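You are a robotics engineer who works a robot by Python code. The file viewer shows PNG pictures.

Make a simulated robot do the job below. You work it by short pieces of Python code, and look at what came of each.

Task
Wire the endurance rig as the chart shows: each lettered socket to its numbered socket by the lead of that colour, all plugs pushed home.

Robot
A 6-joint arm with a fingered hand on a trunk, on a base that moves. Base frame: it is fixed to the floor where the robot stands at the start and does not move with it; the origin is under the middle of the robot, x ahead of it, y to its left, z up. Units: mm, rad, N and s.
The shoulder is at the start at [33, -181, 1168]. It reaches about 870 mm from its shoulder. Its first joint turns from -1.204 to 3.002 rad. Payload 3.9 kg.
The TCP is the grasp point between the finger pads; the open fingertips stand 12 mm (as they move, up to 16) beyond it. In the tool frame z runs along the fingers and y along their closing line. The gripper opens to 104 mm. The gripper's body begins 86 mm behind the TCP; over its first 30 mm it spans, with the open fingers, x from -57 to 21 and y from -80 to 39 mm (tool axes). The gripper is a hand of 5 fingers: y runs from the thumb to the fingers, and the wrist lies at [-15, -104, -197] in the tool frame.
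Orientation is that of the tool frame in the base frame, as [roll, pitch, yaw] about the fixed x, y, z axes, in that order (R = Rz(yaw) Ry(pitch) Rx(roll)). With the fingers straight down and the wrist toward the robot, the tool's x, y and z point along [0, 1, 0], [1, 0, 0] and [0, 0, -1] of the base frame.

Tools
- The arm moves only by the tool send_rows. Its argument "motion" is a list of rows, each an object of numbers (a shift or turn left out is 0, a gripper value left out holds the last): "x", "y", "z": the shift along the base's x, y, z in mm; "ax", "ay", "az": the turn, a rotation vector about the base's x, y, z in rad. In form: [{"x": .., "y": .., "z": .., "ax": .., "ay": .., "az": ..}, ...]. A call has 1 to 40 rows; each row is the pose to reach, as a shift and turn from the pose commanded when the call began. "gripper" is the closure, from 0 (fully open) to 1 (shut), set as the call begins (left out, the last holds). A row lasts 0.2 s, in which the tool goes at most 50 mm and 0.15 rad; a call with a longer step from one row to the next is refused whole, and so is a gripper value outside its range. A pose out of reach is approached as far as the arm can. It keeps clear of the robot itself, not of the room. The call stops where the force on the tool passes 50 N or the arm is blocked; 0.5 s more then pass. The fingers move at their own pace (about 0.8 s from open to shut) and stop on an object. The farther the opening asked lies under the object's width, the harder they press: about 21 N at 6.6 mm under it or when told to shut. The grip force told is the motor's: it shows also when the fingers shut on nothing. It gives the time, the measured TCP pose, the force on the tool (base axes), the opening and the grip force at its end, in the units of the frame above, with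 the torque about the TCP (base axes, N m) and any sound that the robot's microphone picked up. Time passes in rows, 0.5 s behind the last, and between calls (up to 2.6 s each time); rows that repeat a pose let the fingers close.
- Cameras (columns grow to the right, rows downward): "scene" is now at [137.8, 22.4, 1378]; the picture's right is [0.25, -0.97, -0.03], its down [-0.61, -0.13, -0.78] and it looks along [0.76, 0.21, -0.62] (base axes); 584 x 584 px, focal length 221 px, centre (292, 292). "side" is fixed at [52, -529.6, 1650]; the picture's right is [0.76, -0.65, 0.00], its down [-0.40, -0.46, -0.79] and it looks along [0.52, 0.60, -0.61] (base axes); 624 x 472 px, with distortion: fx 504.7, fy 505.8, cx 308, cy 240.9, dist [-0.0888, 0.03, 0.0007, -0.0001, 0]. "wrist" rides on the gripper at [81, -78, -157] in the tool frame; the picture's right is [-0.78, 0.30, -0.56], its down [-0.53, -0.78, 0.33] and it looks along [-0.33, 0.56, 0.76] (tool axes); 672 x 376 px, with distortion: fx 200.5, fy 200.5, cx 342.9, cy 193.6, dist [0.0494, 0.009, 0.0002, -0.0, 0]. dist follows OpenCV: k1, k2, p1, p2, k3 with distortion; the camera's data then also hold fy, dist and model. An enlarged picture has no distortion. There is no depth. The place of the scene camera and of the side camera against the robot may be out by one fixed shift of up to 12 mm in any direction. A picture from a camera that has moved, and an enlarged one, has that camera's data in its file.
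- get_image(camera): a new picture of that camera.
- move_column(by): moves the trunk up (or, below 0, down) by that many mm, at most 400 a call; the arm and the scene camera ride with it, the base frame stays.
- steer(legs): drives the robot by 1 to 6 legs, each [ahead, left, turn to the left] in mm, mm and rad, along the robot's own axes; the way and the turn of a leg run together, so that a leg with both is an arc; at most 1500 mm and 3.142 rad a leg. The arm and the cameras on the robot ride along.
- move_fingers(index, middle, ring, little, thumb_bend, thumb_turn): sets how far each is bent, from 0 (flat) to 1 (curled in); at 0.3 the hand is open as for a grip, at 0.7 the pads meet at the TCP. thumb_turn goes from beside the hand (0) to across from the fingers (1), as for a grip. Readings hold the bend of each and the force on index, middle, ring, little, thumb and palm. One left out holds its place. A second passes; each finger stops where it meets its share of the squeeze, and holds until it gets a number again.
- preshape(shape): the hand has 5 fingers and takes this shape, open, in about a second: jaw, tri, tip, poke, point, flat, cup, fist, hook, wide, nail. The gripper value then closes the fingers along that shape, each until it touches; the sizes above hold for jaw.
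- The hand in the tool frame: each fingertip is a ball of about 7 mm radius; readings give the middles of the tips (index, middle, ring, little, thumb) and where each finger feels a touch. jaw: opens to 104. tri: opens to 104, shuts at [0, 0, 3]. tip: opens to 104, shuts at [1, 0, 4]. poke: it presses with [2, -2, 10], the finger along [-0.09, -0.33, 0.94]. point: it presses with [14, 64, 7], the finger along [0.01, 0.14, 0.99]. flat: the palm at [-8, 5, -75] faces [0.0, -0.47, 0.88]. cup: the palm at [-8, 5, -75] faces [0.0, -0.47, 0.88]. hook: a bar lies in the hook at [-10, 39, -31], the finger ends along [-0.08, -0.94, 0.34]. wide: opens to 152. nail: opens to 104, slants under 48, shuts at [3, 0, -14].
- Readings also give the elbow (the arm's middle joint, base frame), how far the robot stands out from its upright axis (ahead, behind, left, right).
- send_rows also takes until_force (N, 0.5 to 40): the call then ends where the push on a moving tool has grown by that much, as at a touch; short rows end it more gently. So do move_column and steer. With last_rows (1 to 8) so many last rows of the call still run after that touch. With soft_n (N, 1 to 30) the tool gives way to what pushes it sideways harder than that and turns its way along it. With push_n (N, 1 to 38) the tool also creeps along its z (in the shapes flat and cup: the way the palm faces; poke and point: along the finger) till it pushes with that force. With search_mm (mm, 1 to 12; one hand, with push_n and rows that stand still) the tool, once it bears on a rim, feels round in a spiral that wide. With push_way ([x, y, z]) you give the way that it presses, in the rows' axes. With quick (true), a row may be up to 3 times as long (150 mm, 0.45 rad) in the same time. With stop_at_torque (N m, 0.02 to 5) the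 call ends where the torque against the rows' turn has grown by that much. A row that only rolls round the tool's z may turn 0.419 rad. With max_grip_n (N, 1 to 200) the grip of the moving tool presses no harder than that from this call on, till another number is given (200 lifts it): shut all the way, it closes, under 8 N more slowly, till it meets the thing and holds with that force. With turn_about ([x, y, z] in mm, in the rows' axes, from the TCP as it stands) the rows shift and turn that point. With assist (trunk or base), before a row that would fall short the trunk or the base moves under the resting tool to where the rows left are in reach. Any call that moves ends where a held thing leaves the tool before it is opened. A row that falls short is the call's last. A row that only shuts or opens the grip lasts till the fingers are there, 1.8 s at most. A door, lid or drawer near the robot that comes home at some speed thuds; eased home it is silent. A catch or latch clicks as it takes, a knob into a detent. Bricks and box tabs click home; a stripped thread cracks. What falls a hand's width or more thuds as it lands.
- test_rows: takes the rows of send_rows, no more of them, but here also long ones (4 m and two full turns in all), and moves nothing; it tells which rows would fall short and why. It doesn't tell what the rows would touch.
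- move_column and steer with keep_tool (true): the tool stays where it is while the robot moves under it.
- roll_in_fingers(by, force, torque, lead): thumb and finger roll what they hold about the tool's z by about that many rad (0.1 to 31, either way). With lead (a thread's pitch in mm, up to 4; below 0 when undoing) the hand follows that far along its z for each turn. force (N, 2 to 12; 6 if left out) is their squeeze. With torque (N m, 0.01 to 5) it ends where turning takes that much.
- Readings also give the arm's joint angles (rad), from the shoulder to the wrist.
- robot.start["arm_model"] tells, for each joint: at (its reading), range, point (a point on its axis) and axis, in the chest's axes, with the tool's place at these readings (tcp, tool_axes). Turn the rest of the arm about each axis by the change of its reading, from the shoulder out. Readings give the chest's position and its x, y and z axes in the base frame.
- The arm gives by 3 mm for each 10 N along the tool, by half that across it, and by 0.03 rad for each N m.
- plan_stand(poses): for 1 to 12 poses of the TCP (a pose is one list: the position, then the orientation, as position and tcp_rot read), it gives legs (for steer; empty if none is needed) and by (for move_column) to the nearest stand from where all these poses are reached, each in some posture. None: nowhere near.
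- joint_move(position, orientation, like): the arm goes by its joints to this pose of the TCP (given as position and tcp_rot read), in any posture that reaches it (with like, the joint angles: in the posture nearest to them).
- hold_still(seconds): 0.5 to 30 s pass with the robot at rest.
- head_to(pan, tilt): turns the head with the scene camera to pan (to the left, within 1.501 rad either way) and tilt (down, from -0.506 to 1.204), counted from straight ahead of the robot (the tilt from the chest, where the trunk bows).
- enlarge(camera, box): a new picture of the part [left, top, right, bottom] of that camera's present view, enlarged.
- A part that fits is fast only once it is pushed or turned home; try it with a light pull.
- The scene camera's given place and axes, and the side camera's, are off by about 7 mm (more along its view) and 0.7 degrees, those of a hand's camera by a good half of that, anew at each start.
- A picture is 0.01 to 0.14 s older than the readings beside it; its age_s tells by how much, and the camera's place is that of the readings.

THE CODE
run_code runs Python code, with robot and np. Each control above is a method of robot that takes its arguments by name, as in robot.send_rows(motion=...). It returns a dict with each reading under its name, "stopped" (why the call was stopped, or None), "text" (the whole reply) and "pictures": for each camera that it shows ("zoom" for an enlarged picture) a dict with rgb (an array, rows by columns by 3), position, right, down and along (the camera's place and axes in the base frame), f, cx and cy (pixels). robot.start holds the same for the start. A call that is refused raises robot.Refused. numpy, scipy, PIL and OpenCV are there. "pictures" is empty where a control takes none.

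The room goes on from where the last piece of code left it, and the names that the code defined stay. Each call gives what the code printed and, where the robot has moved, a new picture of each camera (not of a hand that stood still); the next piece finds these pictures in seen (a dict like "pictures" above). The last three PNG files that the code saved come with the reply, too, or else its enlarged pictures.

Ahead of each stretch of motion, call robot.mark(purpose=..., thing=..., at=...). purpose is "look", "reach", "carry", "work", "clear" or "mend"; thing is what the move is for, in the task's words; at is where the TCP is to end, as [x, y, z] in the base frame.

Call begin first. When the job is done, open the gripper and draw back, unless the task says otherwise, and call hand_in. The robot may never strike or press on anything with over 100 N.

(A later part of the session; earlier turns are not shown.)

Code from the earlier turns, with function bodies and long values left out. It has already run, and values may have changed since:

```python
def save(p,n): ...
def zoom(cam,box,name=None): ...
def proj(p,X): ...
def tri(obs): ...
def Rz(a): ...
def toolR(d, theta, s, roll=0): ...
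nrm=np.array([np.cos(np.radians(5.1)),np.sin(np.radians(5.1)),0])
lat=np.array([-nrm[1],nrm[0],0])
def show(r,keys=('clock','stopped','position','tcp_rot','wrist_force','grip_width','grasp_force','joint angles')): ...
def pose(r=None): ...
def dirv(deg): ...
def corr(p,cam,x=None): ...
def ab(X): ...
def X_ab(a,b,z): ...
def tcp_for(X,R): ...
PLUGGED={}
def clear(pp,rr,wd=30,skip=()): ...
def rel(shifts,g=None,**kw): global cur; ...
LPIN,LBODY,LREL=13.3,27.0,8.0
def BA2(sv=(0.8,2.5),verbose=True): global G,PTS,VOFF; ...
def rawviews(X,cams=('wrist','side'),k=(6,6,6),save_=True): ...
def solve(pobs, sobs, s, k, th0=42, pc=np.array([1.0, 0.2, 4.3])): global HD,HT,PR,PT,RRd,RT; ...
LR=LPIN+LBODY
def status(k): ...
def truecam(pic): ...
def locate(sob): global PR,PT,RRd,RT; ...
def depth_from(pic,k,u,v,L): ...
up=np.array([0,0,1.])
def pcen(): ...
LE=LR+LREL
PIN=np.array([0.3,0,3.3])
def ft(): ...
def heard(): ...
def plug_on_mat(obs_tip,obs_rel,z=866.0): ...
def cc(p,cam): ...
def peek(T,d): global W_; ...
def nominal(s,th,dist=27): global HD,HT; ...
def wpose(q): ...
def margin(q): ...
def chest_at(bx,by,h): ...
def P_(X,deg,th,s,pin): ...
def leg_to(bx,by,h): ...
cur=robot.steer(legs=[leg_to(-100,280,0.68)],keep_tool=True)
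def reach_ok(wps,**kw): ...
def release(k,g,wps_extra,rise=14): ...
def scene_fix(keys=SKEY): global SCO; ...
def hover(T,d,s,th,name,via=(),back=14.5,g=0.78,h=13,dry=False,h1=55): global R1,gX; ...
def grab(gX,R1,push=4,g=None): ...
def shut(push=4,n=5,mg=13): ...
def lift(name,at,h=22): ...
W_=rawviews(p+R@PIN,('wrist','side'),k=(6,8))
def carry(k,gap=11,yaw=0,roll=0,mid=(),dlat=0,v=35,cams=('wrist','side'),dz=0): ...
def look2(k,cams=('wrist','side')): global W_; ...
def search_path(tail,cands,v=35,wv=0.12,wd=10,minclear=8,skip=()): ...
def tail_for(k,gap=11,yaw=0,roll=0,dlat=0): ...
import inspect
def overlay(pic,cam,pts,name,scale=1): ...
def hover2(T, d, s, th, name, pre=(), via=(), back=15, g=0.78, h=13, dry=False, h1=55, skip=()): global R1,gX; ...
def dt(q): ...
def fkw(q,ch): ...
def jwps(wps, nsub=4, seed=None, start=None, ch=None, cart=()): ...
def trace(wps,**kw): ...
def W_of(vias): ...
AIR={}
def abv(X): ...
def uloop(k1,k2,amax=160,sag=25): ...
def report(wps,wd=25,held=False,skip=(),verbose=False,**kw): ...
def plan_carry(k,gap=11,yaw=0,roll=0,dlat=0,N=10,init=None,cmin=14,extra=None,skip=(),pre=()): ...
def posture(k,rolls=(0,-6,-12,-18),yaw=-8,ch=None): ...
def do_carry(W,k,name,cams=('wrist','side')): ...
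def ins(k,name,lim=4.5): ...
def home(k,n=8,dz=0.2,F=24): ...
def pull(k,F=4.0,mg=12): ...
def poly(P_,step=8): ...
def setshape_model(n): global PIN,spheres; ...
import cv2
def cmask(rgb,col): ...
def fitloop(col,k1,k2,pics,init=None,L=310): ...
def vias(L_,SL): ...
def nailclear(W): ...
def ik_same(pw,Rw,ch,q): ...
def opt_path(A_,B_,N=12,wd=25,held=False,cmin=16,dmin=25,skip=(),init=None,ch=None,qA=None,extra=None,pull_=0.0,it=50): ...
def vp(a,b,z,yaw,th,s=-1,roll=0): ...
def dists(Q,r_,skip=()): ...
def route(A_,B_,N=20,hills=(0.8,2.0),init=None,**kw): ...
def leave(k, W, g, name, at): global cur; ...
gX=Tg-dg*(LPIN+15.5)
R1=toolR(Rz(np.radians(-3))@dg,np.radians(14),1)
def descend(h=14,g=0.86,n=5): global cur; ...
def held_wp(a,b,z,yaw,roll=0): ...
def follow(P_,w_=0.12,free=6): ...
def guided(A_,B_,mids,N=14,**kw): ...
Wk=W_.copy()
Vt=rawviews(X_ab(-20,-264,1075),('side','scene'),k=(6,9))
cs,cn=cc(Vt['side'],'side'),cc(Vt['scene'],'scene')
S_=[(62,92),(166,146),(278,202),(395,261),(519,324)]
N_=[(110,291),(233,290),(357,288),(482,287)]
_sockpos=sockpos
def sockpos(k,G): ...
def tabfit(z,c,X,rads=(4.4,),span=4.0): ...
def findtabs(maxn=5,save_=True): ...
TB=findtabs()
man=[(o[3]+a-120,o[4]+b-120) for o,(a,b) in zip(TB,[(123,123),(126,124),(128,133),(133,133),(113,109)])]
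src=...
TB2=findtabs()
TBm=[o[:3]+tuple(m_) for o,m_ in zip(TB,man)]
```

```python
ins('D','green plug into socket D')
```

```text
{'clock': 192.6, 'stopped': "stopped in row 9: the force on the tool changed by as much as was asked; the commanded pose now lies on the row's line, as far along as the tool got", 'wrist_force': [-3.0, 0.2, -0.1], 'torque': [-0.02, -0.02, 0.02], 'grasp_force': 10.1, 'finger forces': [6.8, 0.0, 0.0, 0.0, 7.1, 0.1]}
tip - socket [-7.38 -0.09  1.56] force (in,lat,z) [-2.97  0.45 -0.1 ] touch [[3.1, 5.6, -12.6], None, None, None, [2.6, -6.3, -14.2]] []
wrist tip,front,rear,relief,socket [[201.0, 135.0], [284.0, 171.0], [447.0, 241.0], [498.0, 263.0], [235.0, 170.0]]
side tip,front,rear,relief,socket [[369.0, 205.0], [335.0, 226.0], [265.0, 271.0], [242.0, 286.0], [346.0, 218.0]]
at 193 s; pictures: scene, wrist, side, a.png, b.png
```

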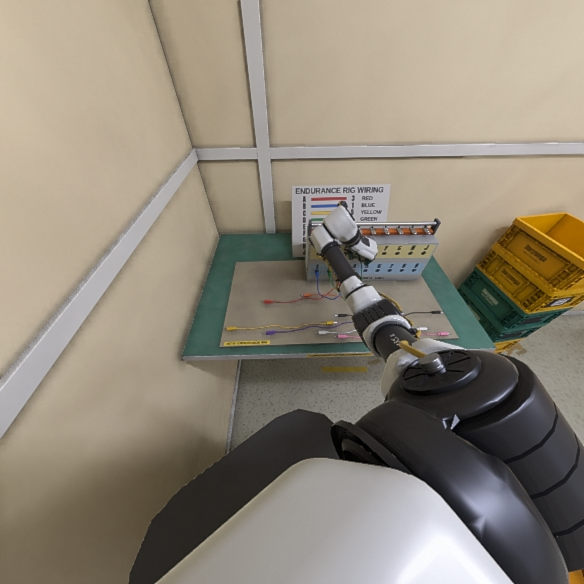

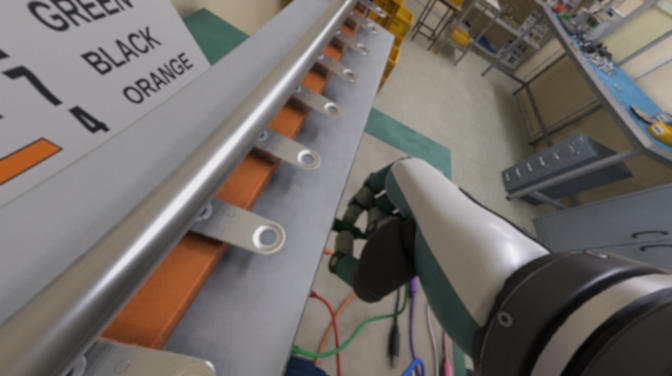

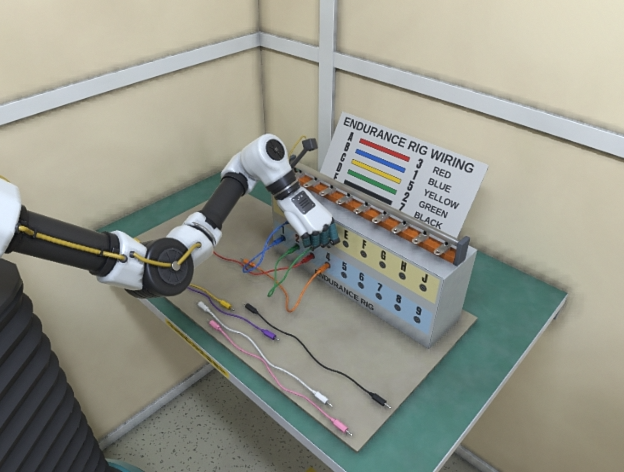

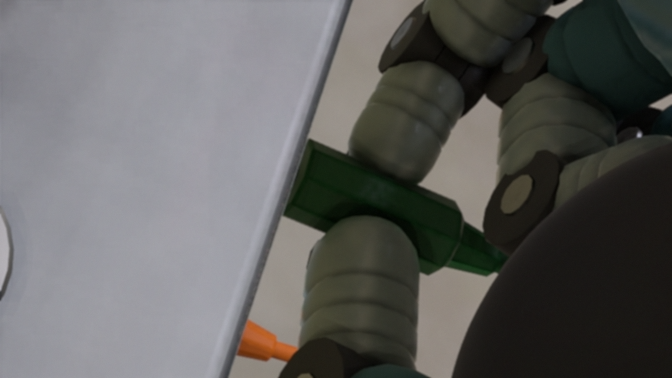

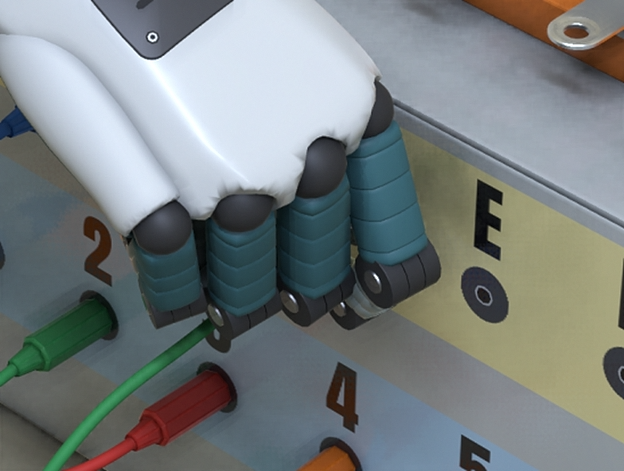

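```python
def home(k,n=8,dz=0.2,F=24,yaw=0):
    global cur
    p_,R_=pose();c_=R_@PIN;rows=[]
    for i in range(1,n+1):
        a=np.radians(yaw)*min(1,i/4);d_=nrm*2.0*i-up*dz*i+c_-Rz(a)@c_;rows.append(dict(x=float(d_[0]),y=float(d_[1]),z=float(d_[2]),az=float(a)))
    cur=robot.send_rows(motion=rows,until_force=F,gripper=1.0,max_grip_n=200);show(cur,('clock','stopped','wrist_force','torque','grasp_force','finger forces'))
    print(heard());status(k);ft();return any('snap' in l for l in heard())
ok=home('D',n=9,dz=0.1,yaw=2.5);look2('D')
```

```text
{'clock': 194.9, 'stopped': None, 'wrist_force': [-21.0, 1.1, 2.1], 'torque': [0.01, -0.3, -0.07], 'grasp_force': 20.8, 'finger forces': [16.4, 0.0, 0.0, 0.0, 21.0, 0.1]}
[]
tip - socket [-17.51   1.99  -0.22] force (in,lat,z) [-20.83   2.87   2.1 ] touch [[1.6, 5.3, -11.7], None, None, None, [-1.1, -5.9, -15.2]] []
  tips [4.0, 9.0, -13.6] [-1.0, -9.6, -16.1] touch [[1.6, 5.3, -11.7], None, None, None, [-1.1, -5.9, -15.2]]
wrist tip,front,rear,relief,socket [[200.0, 134.0], [284.0, 171.0], [447.0, 241.0], [498.0, 263.0], [304.0, 185.0]]
side tip,front,rear,relief,socket [[364.0, 207.0], [332.0, 229.0], [267.0, 274.0], [245.0, 290.0], [322.0, 234.0]]
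at 195 s; pictures: scene, wrist, side, a.png, b.png
```

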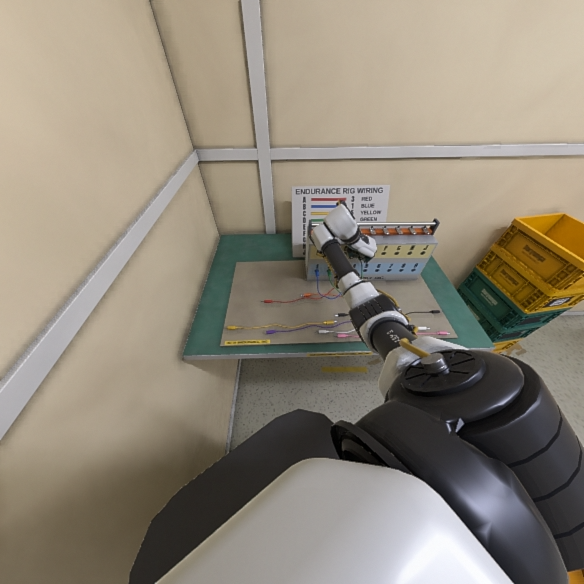

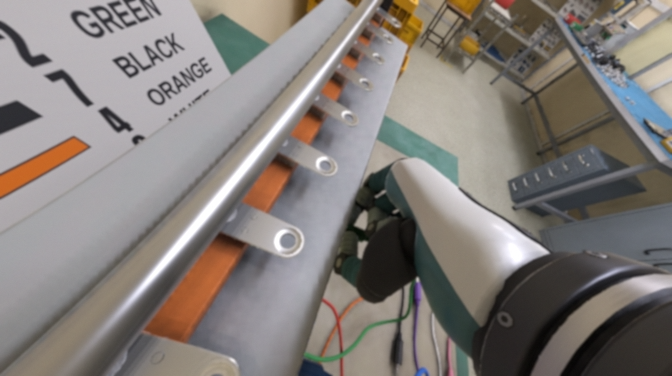

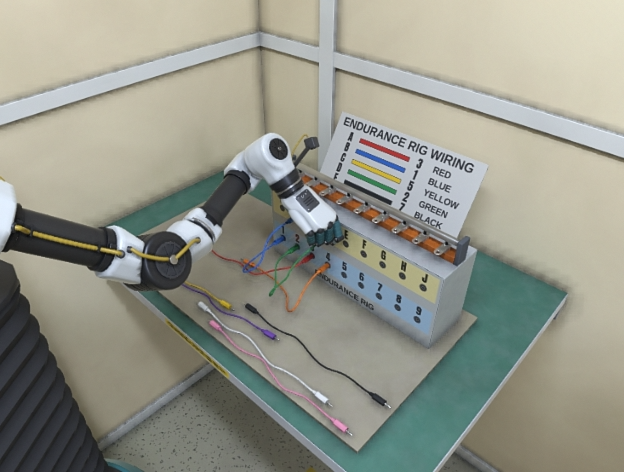

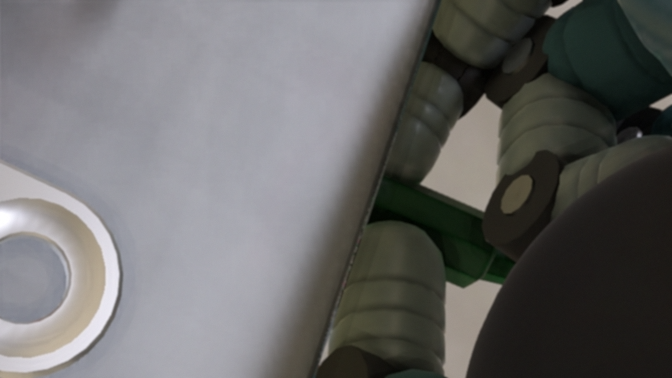

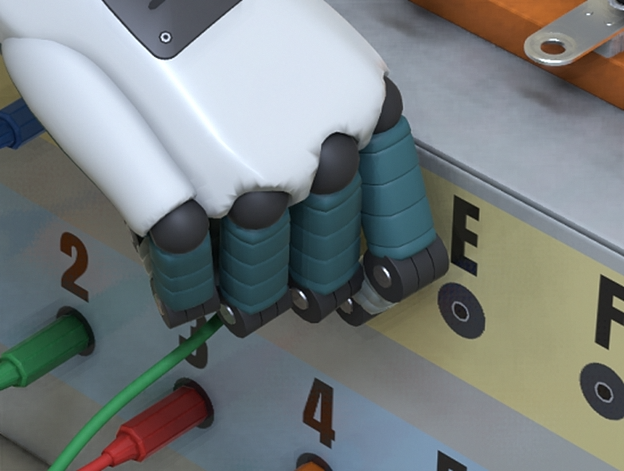

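```python
TB=findtabs(maxn=3);print(locate(TB))
print(depth_from(W_['wrist'],'D',484,258,LR))
c_=truecam(W_['wrist']);print(proj(c_,[sockpos('D',G)-nrm*a for a in (0,27,35.7)]).round())
p_=PT+np.array(cur['fingertips'])[[0,4]]@RT.T;print(abv(p_)-ab(sockpos('D',G)),clear([PT],[RT],8))
save(W_['wrist'],'a.png');zz=zoom('scene',[340,235,380,275],'b.png')
```

```text
C 9.9 3.2 [-0.7 -1.1]; D 7.3 3.2 [-1.1 -0.9]; E 6.2 3.2 [-3.2 -2.1]; 
[ -2.     0.78   0.01  -0.71  -1.4  -10.37]
(np.float64(8.7), np.float64(5.3))
[[295. 175.]
 [455. 250.]
 [505. 274.]]
[[ 12.41 -10.56   0.42]
 [ 17.56   8.12   1.78]] {'rig': (5.9, 'tip', 0), 'rail': (27.9, 'tip', 0), 'mat': (138.0, 'itip', 0)}
at 195 s; pictures: c.png, a.png, b.png
```

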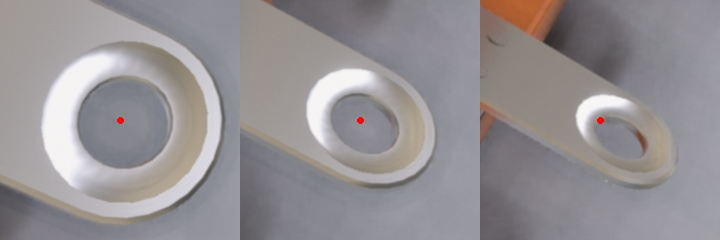

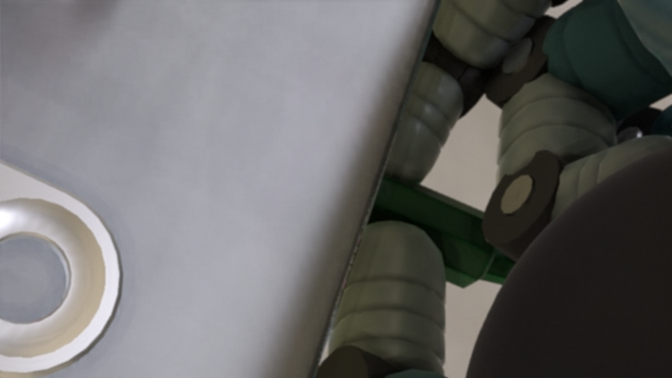

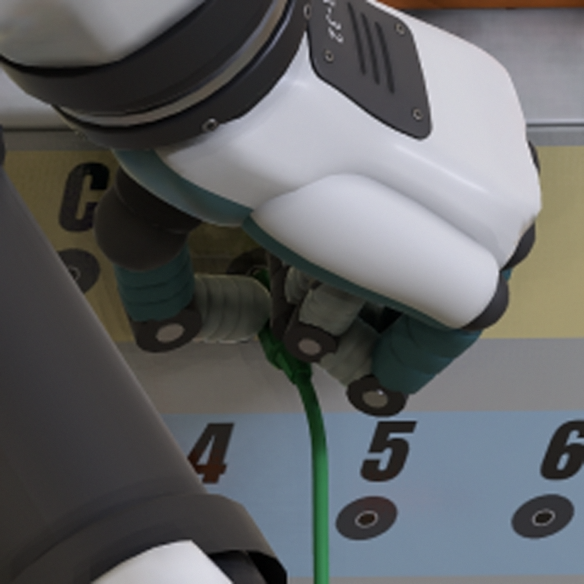

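```python
rel([nrm*1.5*i for i in range(1,5)],until_force=10);print(heard());status('D');ft();look2('D')
```

```text
{'clock': 196.1, 'stopped': None, 'position': [638.4, 82.9, 991.1], 'wrist_force': [-23.2, 2.9, 2.0], 'torque': [0.02, -0.29, -0.05], 'grip_width': 6.8, 'grasp_force': 21.0, 'finger forces': [17.2, 0.0, 0.1, 0.0, 21.5, 0.0]}
['heard: snap']
tip - socket [-21.29  -0.15   0.83] force (in,lat,z) [-22.87   4.84   2.  ] touch [[3.3, 4.7, -11.8], None, None, None, [-0.7, -6.5, -16.1]] ['heard: snap']
  tips [4.0, 9.0, -13.6] [-1.8, -11.7, -16.5] touch [[3.3, 4.7, -11.8], None, None, None, [-0.7, -6.5, -16.1]]
wrist tip,front,rear,relief,socket [[201.0, 134.0], [284.0, 171.0], [447.0, 241.0], [498.0, 263.0], [339.0, 210.0]]
side tip,front,rear,relief,socket [[367.0, 204.0], [335.0, 226.0], [270.0, 272.0], [248.0, 287.0], [306.0, 242.0]]
at 196 s; pictures: scene, wrist, side, a.png, b.png
```

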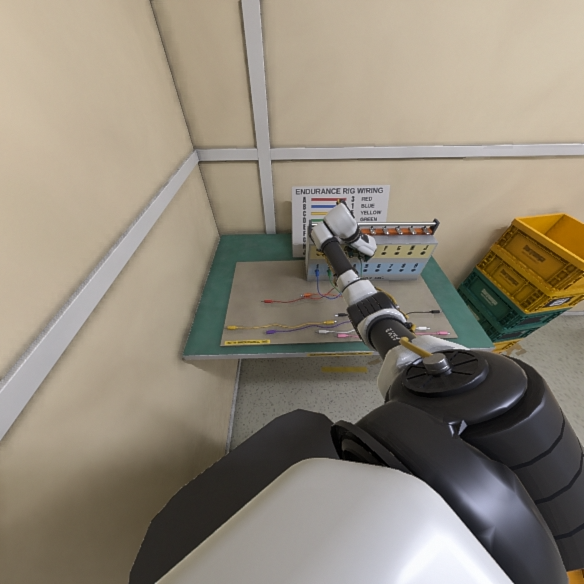

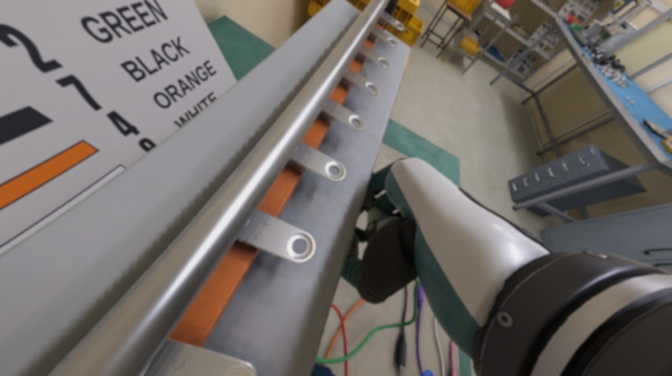

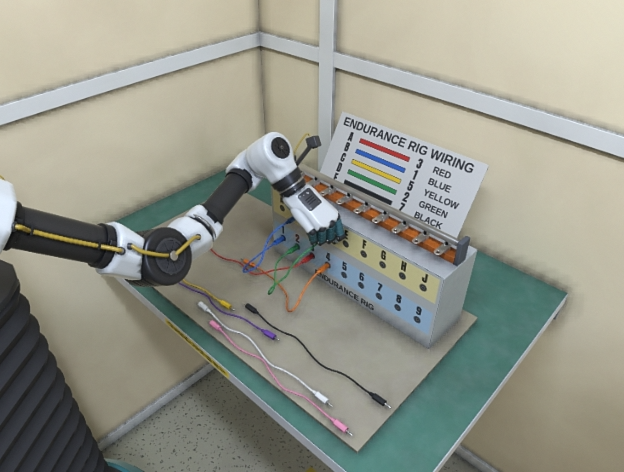

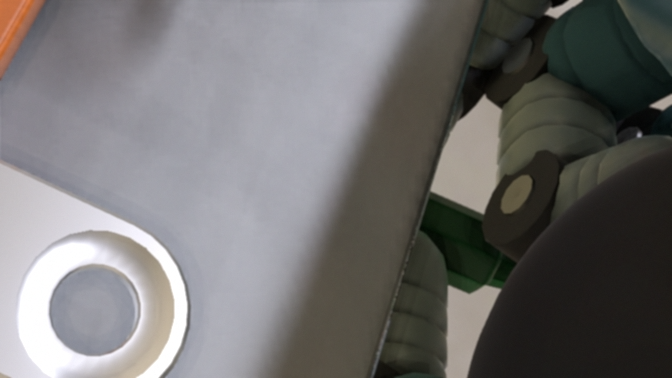

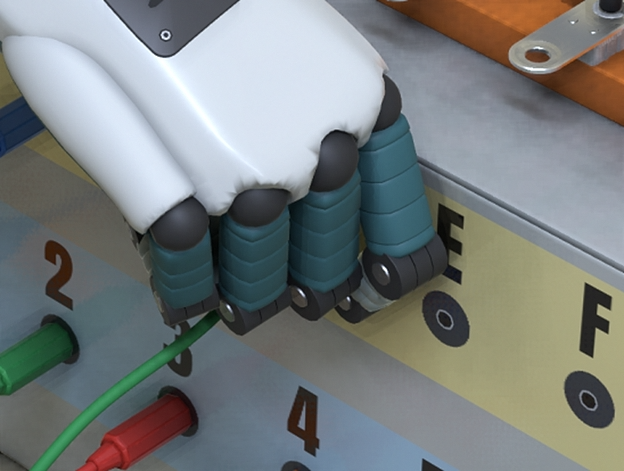

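```python
def pull(k,F=4.0,mg=14,kk=1.7):
    f=-np.array(cur['wrist_force'])@nrm;d=(f+F)/kk
    robot.mark(purpose='work',thing='light pull on the plug in socket '+k,at=(pose()[0]-nrm*3).tolist())
    rel([-nrm*d*0.6,-nrm*d],g=1.0,max_grip_n=mg);f=np.array(cur['wrist_force'])@nrm;print('pull force',round(f,1),heard());return f
pull('D',kk=1.85);PLUGGED['D']='green'
V=rawviews(X_ab(105,190,866),('side','scene'),k=(9,13));Zs=zoom('scene',[220,230,400,350],'c.png')
```

```text
{'clock': 196.9, 'stopped': None, 'position': [632.8, 83.4, 989.2], 'wrist_force': [-2.9, 0.1, 0.4], 'torque': [0.17, -0.02, -0.41], 'grip_width': 6.0, 'grasp_force': 14.7, 'finger forces': [23.8, 0.1, 0.1, 0.0, 15.2, 0.0]}
pull force -2.9 []
at 197 s; pictures: scene, wrist, side, a.png, b.png, c.png
```

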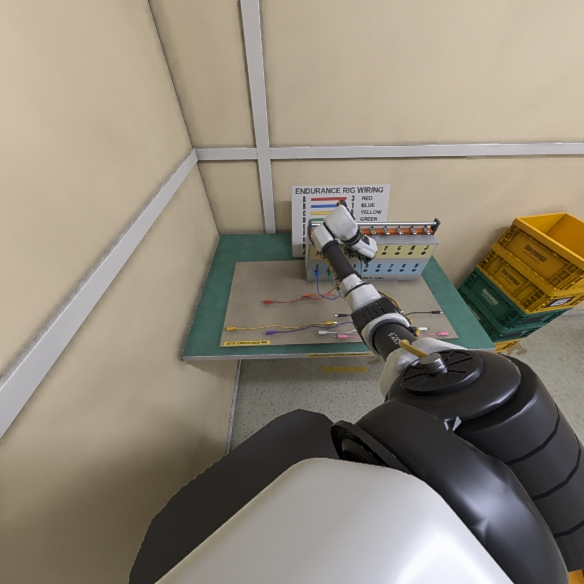

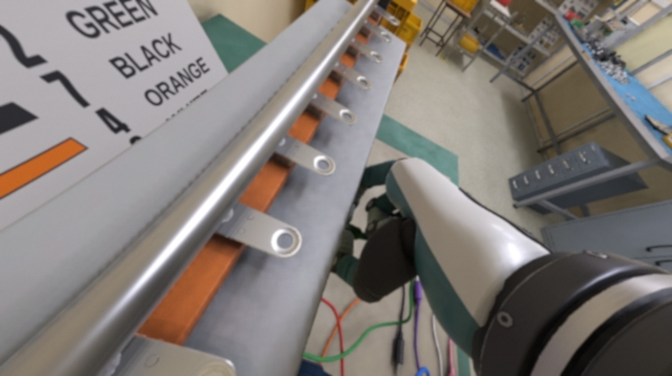

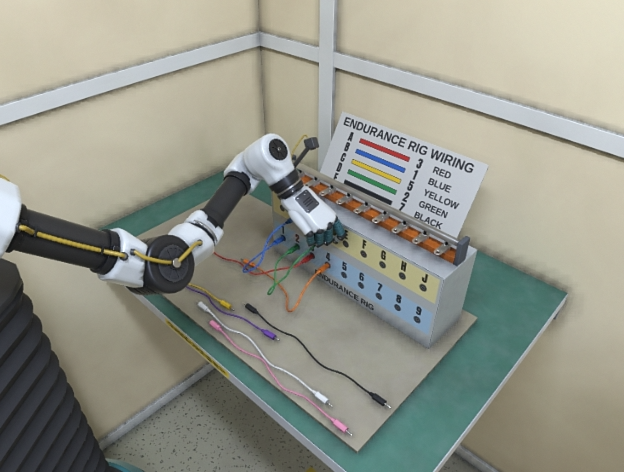

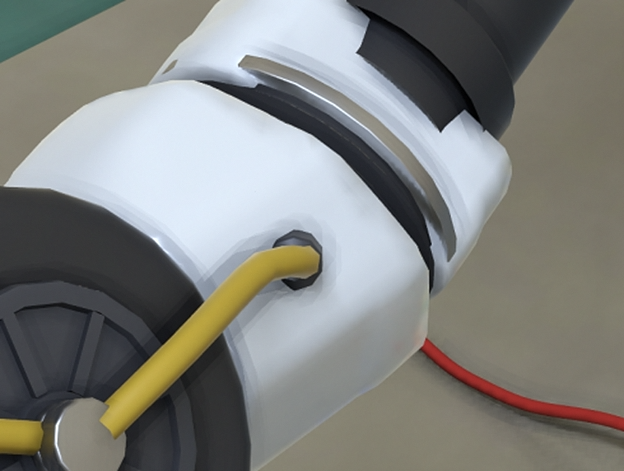

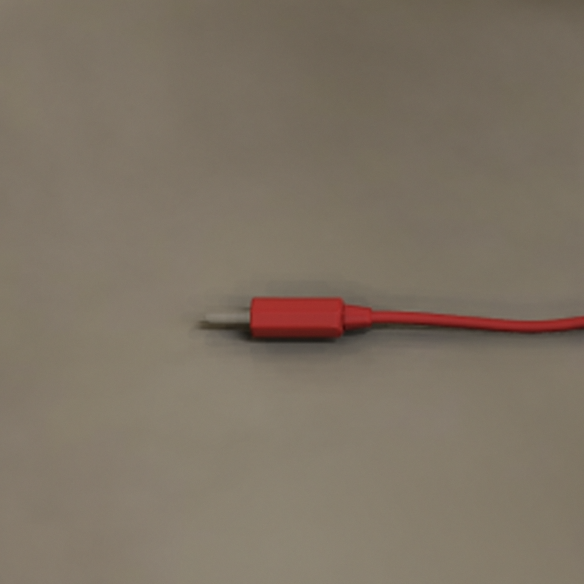

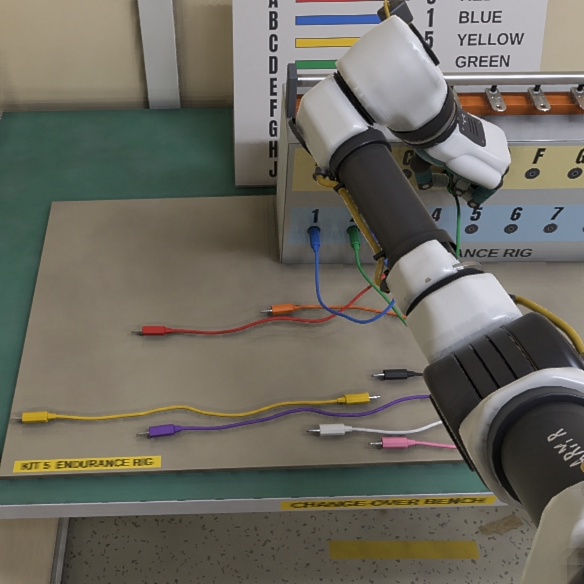

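```python
print(cur['text'])
cn=cc(V['scene'],'scene');Tr,dr_=plug_on_mat([(cn,201,320)],[(cn,372,317)])
Tr=X_ab(109.5,219.3,866)
zz=zoom('scene',[340,235,380,275],'b.png');look2('D')
```

```text
clock: 196.9
position: [632.8, 83.4, 989.2]
tcp_rot: [-3.133, -0.229, 0.069]
wrist_force: [-2.9, 0.1, 0.4]
torque: [0.17, -0.02, -0.41]
grip_width: 6.0
grasp_force: 14.7
shape: nail
bend: [0.75, 1.0, 1.0, 1.0, 0.5, 1.0]
finger forces: [23.8, 0.1, 0.1, 0.0, 15.2, 0.0]
fingertips: [[7.9, 9.3, -12.8], [-9.2, -1.7, -59.1], [-24.9, -3.2, -64.3], [-37.4, -5.1, -71.0], [2.5, -11.3, -16.6]]
touch: [[8.8, 4.1, -11.2], -, -, -, [3.4, -5.7, -14.0]]
joint angles: [0.541, 0.579, 0.0, 1.173, -0.192, -1.778, 1.892]
elbow: [271.3, 110.1, 1112.9]
joints allow a turn about the tool's z of: [0.873, -2.094]
trunk travel left (down, up): [-434.0, 23.0]
robot x, y, heading: [-97.4, 279.2, 0.678]
stands out: [511.0, 313.0, 284.0, 661.0]
chest position: [-117.3, 257.7, 1330.2]
chest axes: [[0.7788, 0.6273, -0.0022], [-0.6273, 0.7788, 0.0033], [0.0038, -0.0012, 1.0]]
head pan, tilt: [-0.599, 0.85]
tip [111.06 220.08 866.  ] dir 95.3 len 49.0
wrist tip,front,rear,relief,socket [[200.0, 134.0], [284.0, 171.0], [447.0, 241.0], [498.0, 263.0], [297.0, 184.0]]
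side tip,front,rear,relief,socket [[371.0, 201.0], [339.0, 223.0], [272.0, 269.0], [250.0, 285.0], [330.0, 226.0]]
at 197 s; pictures: a.png, b.png
```

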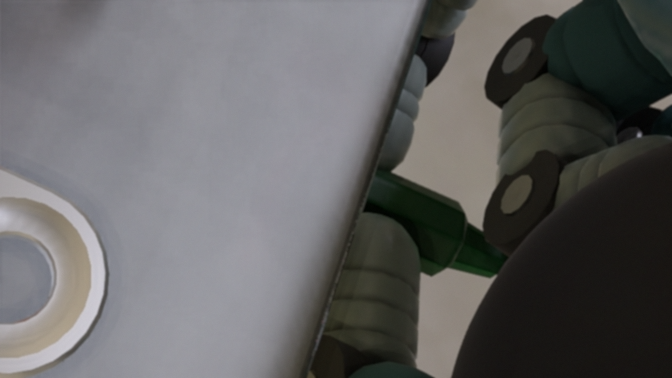

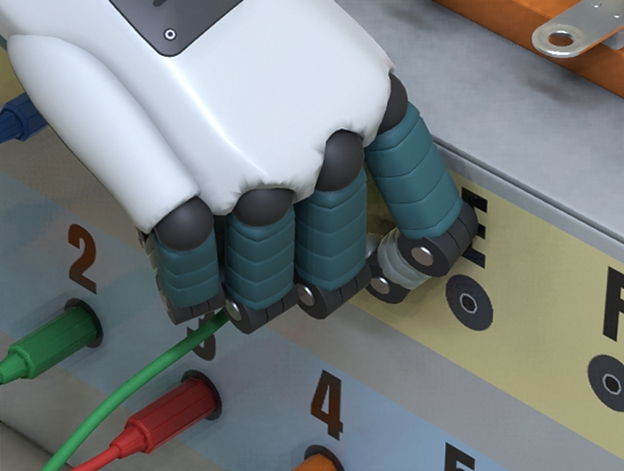

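```python
def allpics():
    return [('scene',zoom('scene',[290,235,450,335])),('side',zoom('side',[200,200,440,380])),('wrist',robot.get_image(camera='wrist')['pictures']['wrist'])]
PP=allpics();AIR['green']=fitloop('green','2','D',PP);AIR['blue']=fitloop('blue','1','B',PP,init=AIR['blue'])
def showair(PP):
    for (c_,pc_),fn in zip(PP,'abc'): overlay(pc_,c_,[X_ab(*x_) for v_ in AIR.values() for x_ in v_[::2]],fn+'.png')
showair(PP[:2])
p,R=pose();dr_=dirv(np.radians(95.2)) if abs(dirv(np.pi/2)[1]-1)<1e-6 else dirv(95.2)
def aim(T,d,s,th,back=16,skew=0):
    global gX,R1
    R1=toolR(Rz(np.radians(skew))@d,np.radians(th),s);gX=T-d*(LPIN+back);gX[2]=867.5
aim(Tr,dr_,1,14,17)
A_=(p-nrm*10+up*22,R);B_=(tcp_for(gX+up*50,R1),R1)
W=[(p-nrm*4+up*8,R),A_]+route(A_,B_,N=14,wd=22,cmin=22,skip=('orange','red'))+[(tcp_for(gX+up*14,R1),R1)]
report(W,wd=18)
```

```text
green [[36, -48, 920], [71, -56, 918], [91, -65, 893], [87, -61, 891], [58, -49, 912], [42, -54, 941], [53, -84, 966], [57, -118, 986], [36, -144, 1005]]
blue [[36, 0, 919], [73, 3, 911], [109, -1, 909], [139, -20, 922], [157, -48, 938], [144, -69, 963], [113, -61, 985], [78, -50, 994], [41, -48, 1002]]
rows 15 det 235.42 margin 0.14 err 0.0 dq 0.13 {'rig': (14.3, 'tip', 0), 'rail': (36.3, 'tip', 0), 'mat': (14.0, 'itip', 14), 'plugs': (10.0, 'ttip', 0), 'cords': (20.2, 'ttip', 0)}
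 pinch [[22, -148, 1025], [32, -114, 1036], [37, -82, 1041], [41, -52, 1041], [45, -23, 1038], [50, 4, 1029], [56, 29, 1016], [62, 54, 1002], [69, 79, 988], [77, 103, 973], [86, 127, 957], [95, 151, 942], [105, 177, 927], [109, 189, 903], [109, 189, 882]]
every row is in reach
at 197 s; pictures: scene, wrist, side, a.png, b.png
```

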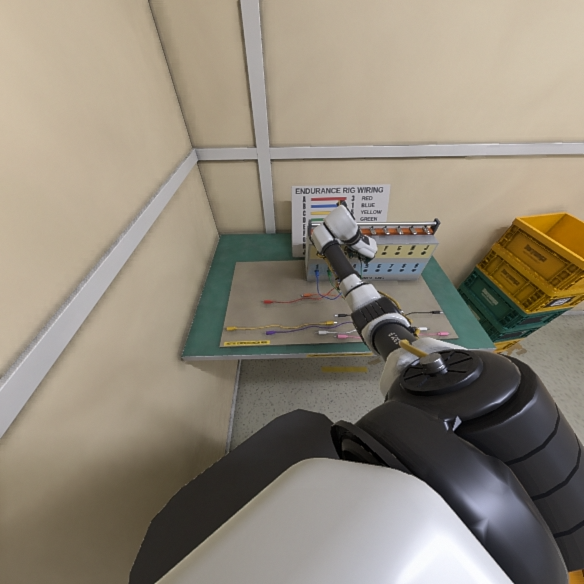

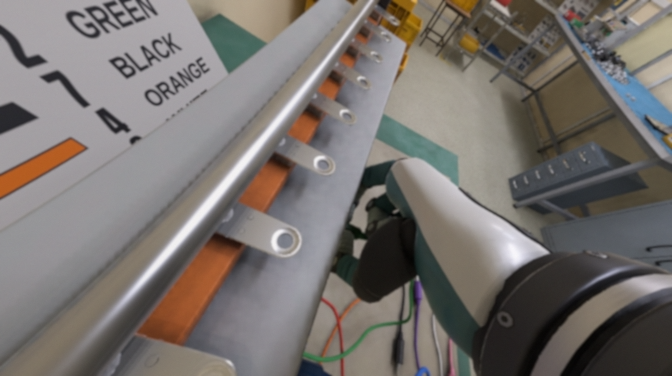

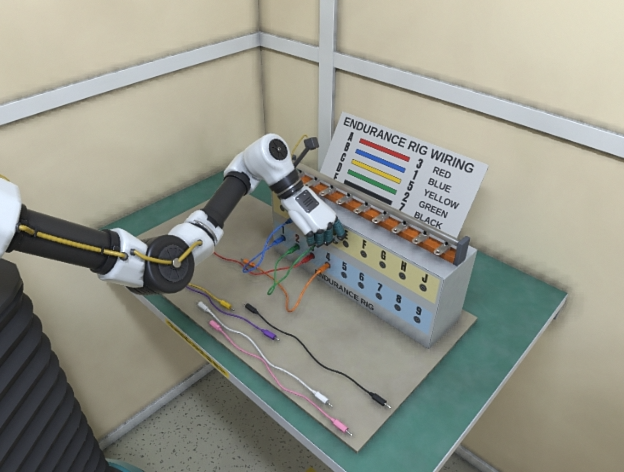

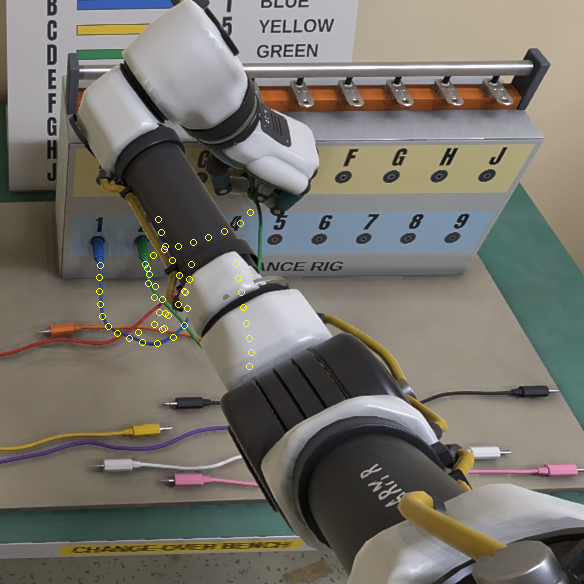

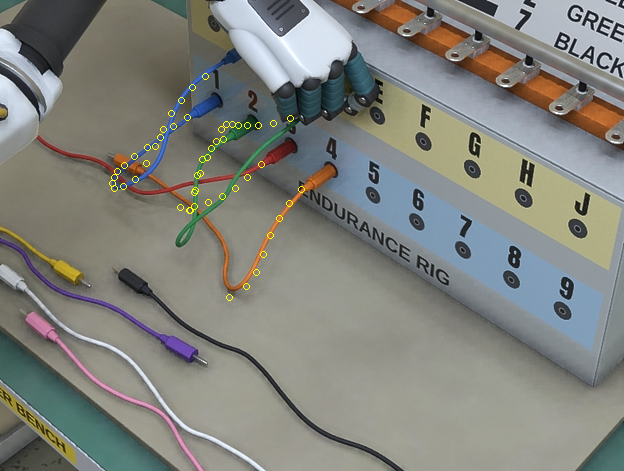

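```python
AIR['green']=poly([(36,-48,919),(80,-62,908),(125,-100,905),(152,-130,925),(135,-143,958),(90,-146,988),(36,-144,1004)])
W[0]=(p-nrm*3+up*3,R);W.insert(1,(p-nrm*7+up*15,R))
leave('D',W,0.855,'red lead, left plug',tcp_for(gX,R1));ft();peek(Tr,dr_)
```

```text
every row is in reach
{'clock': 200.5, 'stopped': None, 'position': [505.7, 411.1, 867.1], 'tcp_rot': [3.136, -0.247, 1.672], 'wrist_force': [0.2, 0.1, -0.6], 'grip_width': 14.6, 'grasp_force': 0.0, 'joint angles': [0.272, 0.07, 0.0, 1.475, -0.12, -1.08, 0.682]}
[] err [-1.74 -0.53  0.27]
  tips [3.1, 14.1, -13.1] [3.4, -15.4, -14.9] touch None
wrist fingers [[374.0, 108.0], [320.0, 282.0]] pinch,tip,relief [[323.0, 204.0], [148.0, 123.0], [423.0, 256.0]]
side fingers [[341.0, 202.0], [266.0, 239.0]] pinch,tip,relief [[317.0, 253.0], [261.0, 217.0], [353.0, 281.0]]
at 201 s; pictures: scene, wrist, side, a.png, b.png
```

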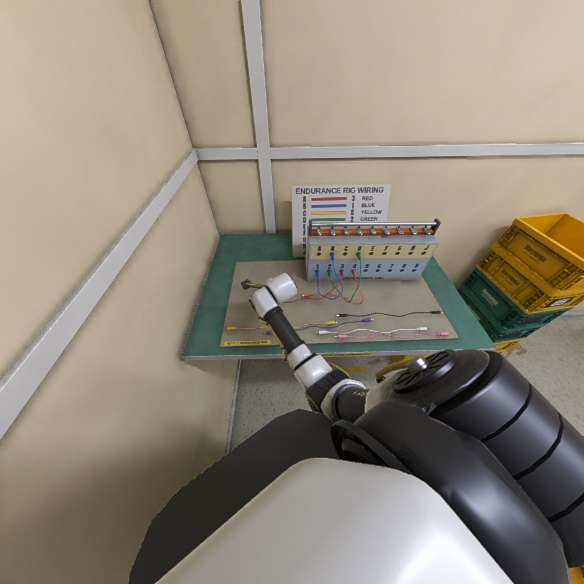

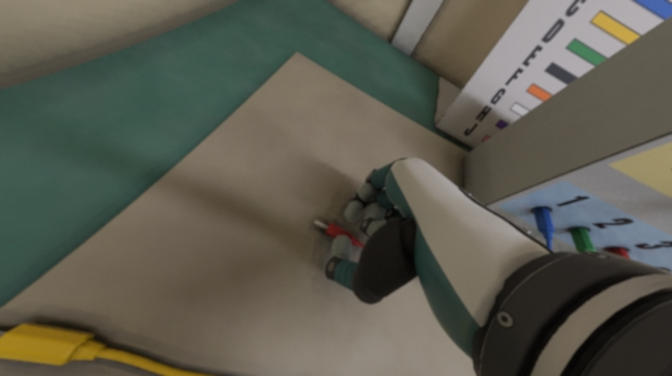

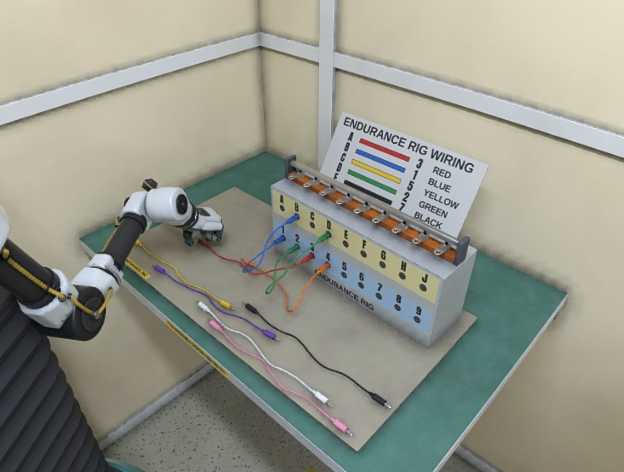

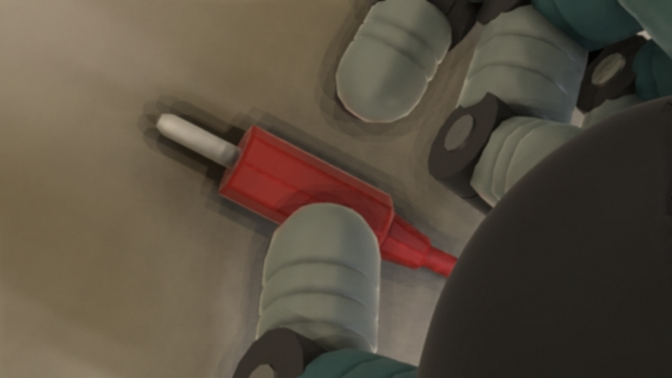

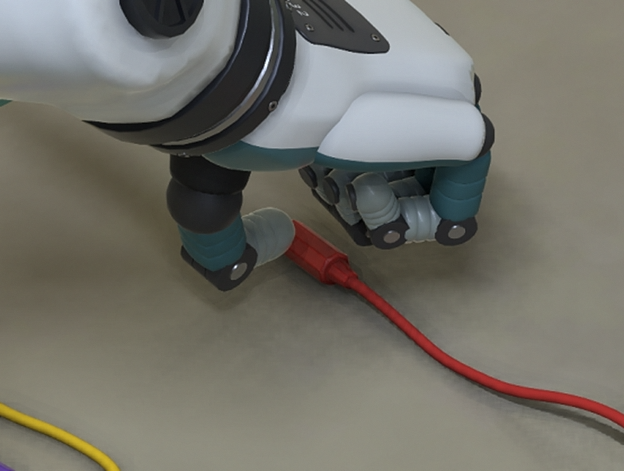

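```python
cw,cs=cc(W_['wrist'],'wrist'),cc(W_['side'],'side')
T2,d2=plug_on_mat([(cw,159,121)],[(cw,426,255),(cs,354,281)])
aim((T2+Tr)/2,dr_,1,14,17)
def nailpick(name,k):
    ok=grab(gX,R1,push=3,g=0.865)
    p_,R_=pose();zp=(p_+R_@PIN)[2];print(ok,zp)
    if zp<868.3:
        shut(push=2,mg=11);print(cur['touch'])
        if min(cur['finger forces'][0],cur['finger forces'][4])>3:
            print(lift(name,sockpos(k,G)-nrm*40))
    nominal(1,14,30);look2(k)
nailpick('red lead, left plug','A')
```

```text
tri [108.94 169.82 866.2 ] [0.1, 0.1] spread [[108.7, 169.7], [108.9, 170.0]]
tip [108.39 217.81 866.  ] dir 94.3 len 48.0
{'clock': 201.3, 'stopped': None, 'position': [507.3, 411.0, 853.1], 'wrist_force': [0.7, -0.3, -0.2], 'torque': [0.01, 0.01, -0.01], 'grip_width': 14.1, 'grasp_force': 0.1, 'finger forces': [0.0, 0.0, 0.1, 0.1, 0.1, 0.0]}
{'clock': 201.9, 'stopped': None, 'position': [507.0, 409.6, 851.8], 'wrist_force': [-0.6, 0.7, 0.5], 'torque': [-0.01, 0.04, -0.01], 'grip_width': 14.1, 'grasp_force': 0.1, 'finger forces': [0.1, 0.1, 0.0, 0.0, 0.7, 0.0]}
  tips [3.3, 14.0, -12.5] [3.5, -14.6, -15.1] touch [None, None, None, None, [-1.3, -14.1, -7.1]]
  pinch [109.98 186.96 866.47] target [108.75 188.26 867.5 ]
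False 866.4698210031113
{'clock': 203.5, 'stopped': None, 'position': [507.8, 411.3, 852.0], 'wrist_force': [-0.1, 0.0, 2.2], 'torque': [-0.02, 0.04, 0.0], 'grip_width': 7.0, 'grasp_force': 10.8, 'finger forces': [10.3, 0.1, 0.0, 0.0, 9.9, 0.0]}
  tips [5.6, 8.4, -13.7] [3.1, -12.6, -16.1] touch [[4.0, 5.4, -12.9], None, None, None, [3.4, -6.5, -14.1]]
  pinch [109.05 188.63 866.67]
[[4.0, 5.4, -12.9], None, None, None, [3.4, -6.5, -14.1]]
{'clock': 204.6, 'stopped': None, 'position': [507.9, 411.3, 873.0], 'wrist_force': [-0.4, -0.1, -0.2], 'torque': [0.0, 0.0, -0.04], 'grip_width': 6.2, 'grasp_force': 5.0, 'finger forces': [4.5, 0.0, 0.0, 0.0, 4.4, 0.1]}
  tips [4.0, 8.9, -12.4] [3.0, -13.0, -14.7] touch [[4.0, 4.1, -12.7], None, None, None, [3.4, -7.3, -14.7]]
True
wrist tip,front,rear,relief,socket [[205.0, 129.0], [287.0, 169.0], [450.0, 247.0], [502.0, 271.0], [2167.0, -135.0]]
side tip,front,rear,relief,socket [[278.0, 214.0], [303.0, 231.0], [354.0, 266.0], [371.0, 277.0], [986.0, 36.0]]
at 205 s; pictures: scene, wrist, side, a.png, b.png
```

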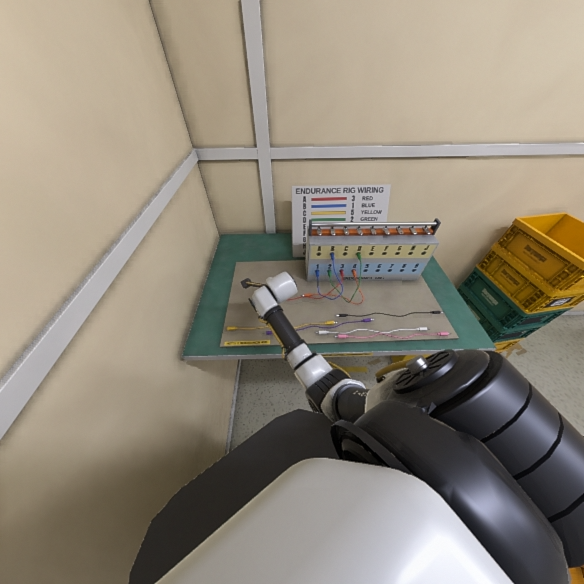

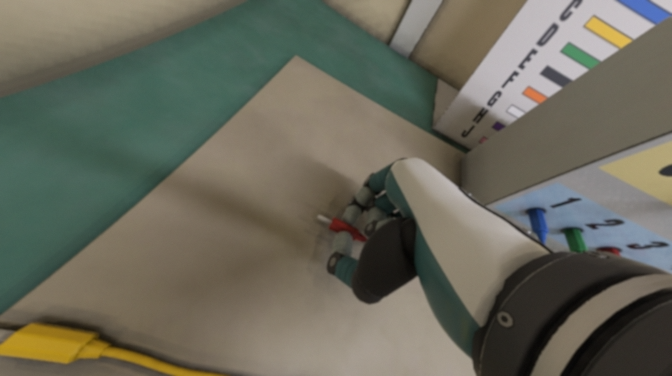

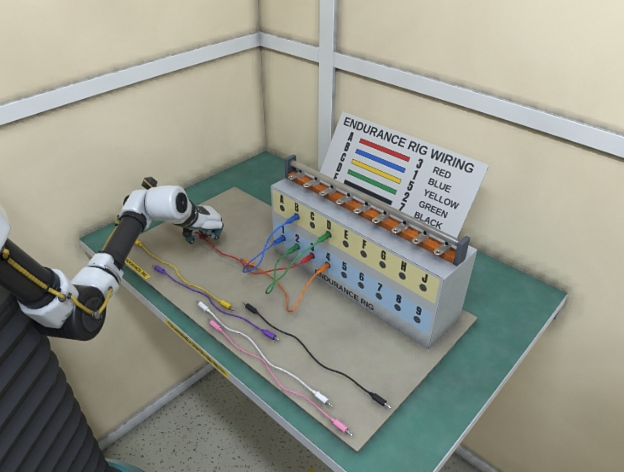

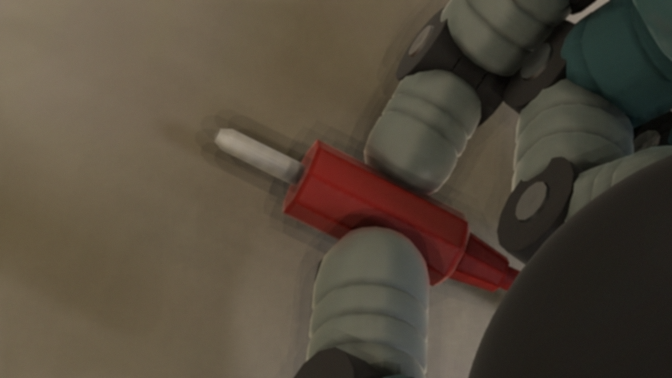

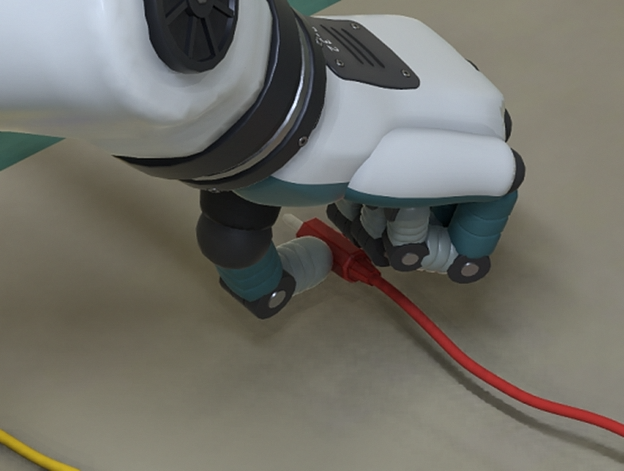

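```python
e=solve([('wrist',W_['wrist'],0,216,134),('wrist',W_['wrist'],LPIN,299,175),('wrist',W_['wrist'],LE,507,277),('side',W_['side'],0,284,216),('side',W_['side'],LE,375,280)],[],1,'A',14,pc=pcen())
PP=allpics();AIR['green']=fitloop('green','2','D',PP,init=AIR['green']);AIR['blue']=fitloop('blue','1','B',PP,init=AIR['blue']);showair(PP[:2])
posture('A',rolls=(0,-5,-10),yaw=0)
```

```text
HT [30.85 -1.32 -6.08] theta 14.0 skew 0.7 pinch from tip 28.3 dpose [ 0.37  0.12  0.32 -0.18  0.03 -0.35  0.    0.  ]
res [-0.1 -0.2 -0.6 -0.5  0.9  0.5 -0.3 -0.   0.3  0.2] [] [ 0.1 -0.1 -0.6]
tip - socket (a,b,z) [ 110.01  219.56 -118.77] yaw 90.1 pitch 0.2
green [[36, -48, 919], [72, -55, 914], [99, -77, 900], [130, -96, 893], [150, -107, 919], [134, -122, 949], [109, -134, 975], [78, -140, 996], [41, -144, 1003]]
blue [[36, 0, 919], [72, 4, 912], [109, -1, 909], [139, -20, 922], [159, -45, 939], [150, -69, 964], [119, -64, 983], [84, -51, 994], [47, -48, 1001]]
0 [(-300.75, 0.24, 0.0), (-308.61, 0.17, 0.0), (-307.95, 0.15, 0.1), (-305.36, 0.12, 0.2)] [ 0.76  0.27  0.    0.96 -0.49 -1.77  1.95] {'rig': (9.1, 'itip', 0), 'rail': (31.1, 'itip', 0), 'mat': (138.4, 'itip', 0), 'plugB': (6.0, 'idip', 0)}
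-5 [(-300.52, 0.26, 0.0), (-315.22, 0.19, 0.0), (-316.4, 0.16, 0.1), (-315.83, 0.14, 0.2)] [ 0.77  0.25  0.    0.89 -0.59 -1.75  1.95] {'rig': (9.1, 'itip', 0), 'rail': (31.1, 'itip', 0), 'mat': (137.5, 'ttip', 0), 'plugB': (8.6, 'idip', 0)}
-10 [(-295.42, 0.28, 0.0), (-318.19, 0.2, 0.0), (-321.5, 0.18, 0.2), (-323.24, 0.16, 0.2)] [ 0.79  0.23  0.    0.82 -0.69 -1.73  1.97] {'rig': (9.1, 'itip', 0), 'rail': (31.1, 'itip', 0), 'mat': (136.6, 'ttip', 0), 'plugB': (11.4, 'idip', 0)}
at 205 s; pictures: a.png, b.png
```

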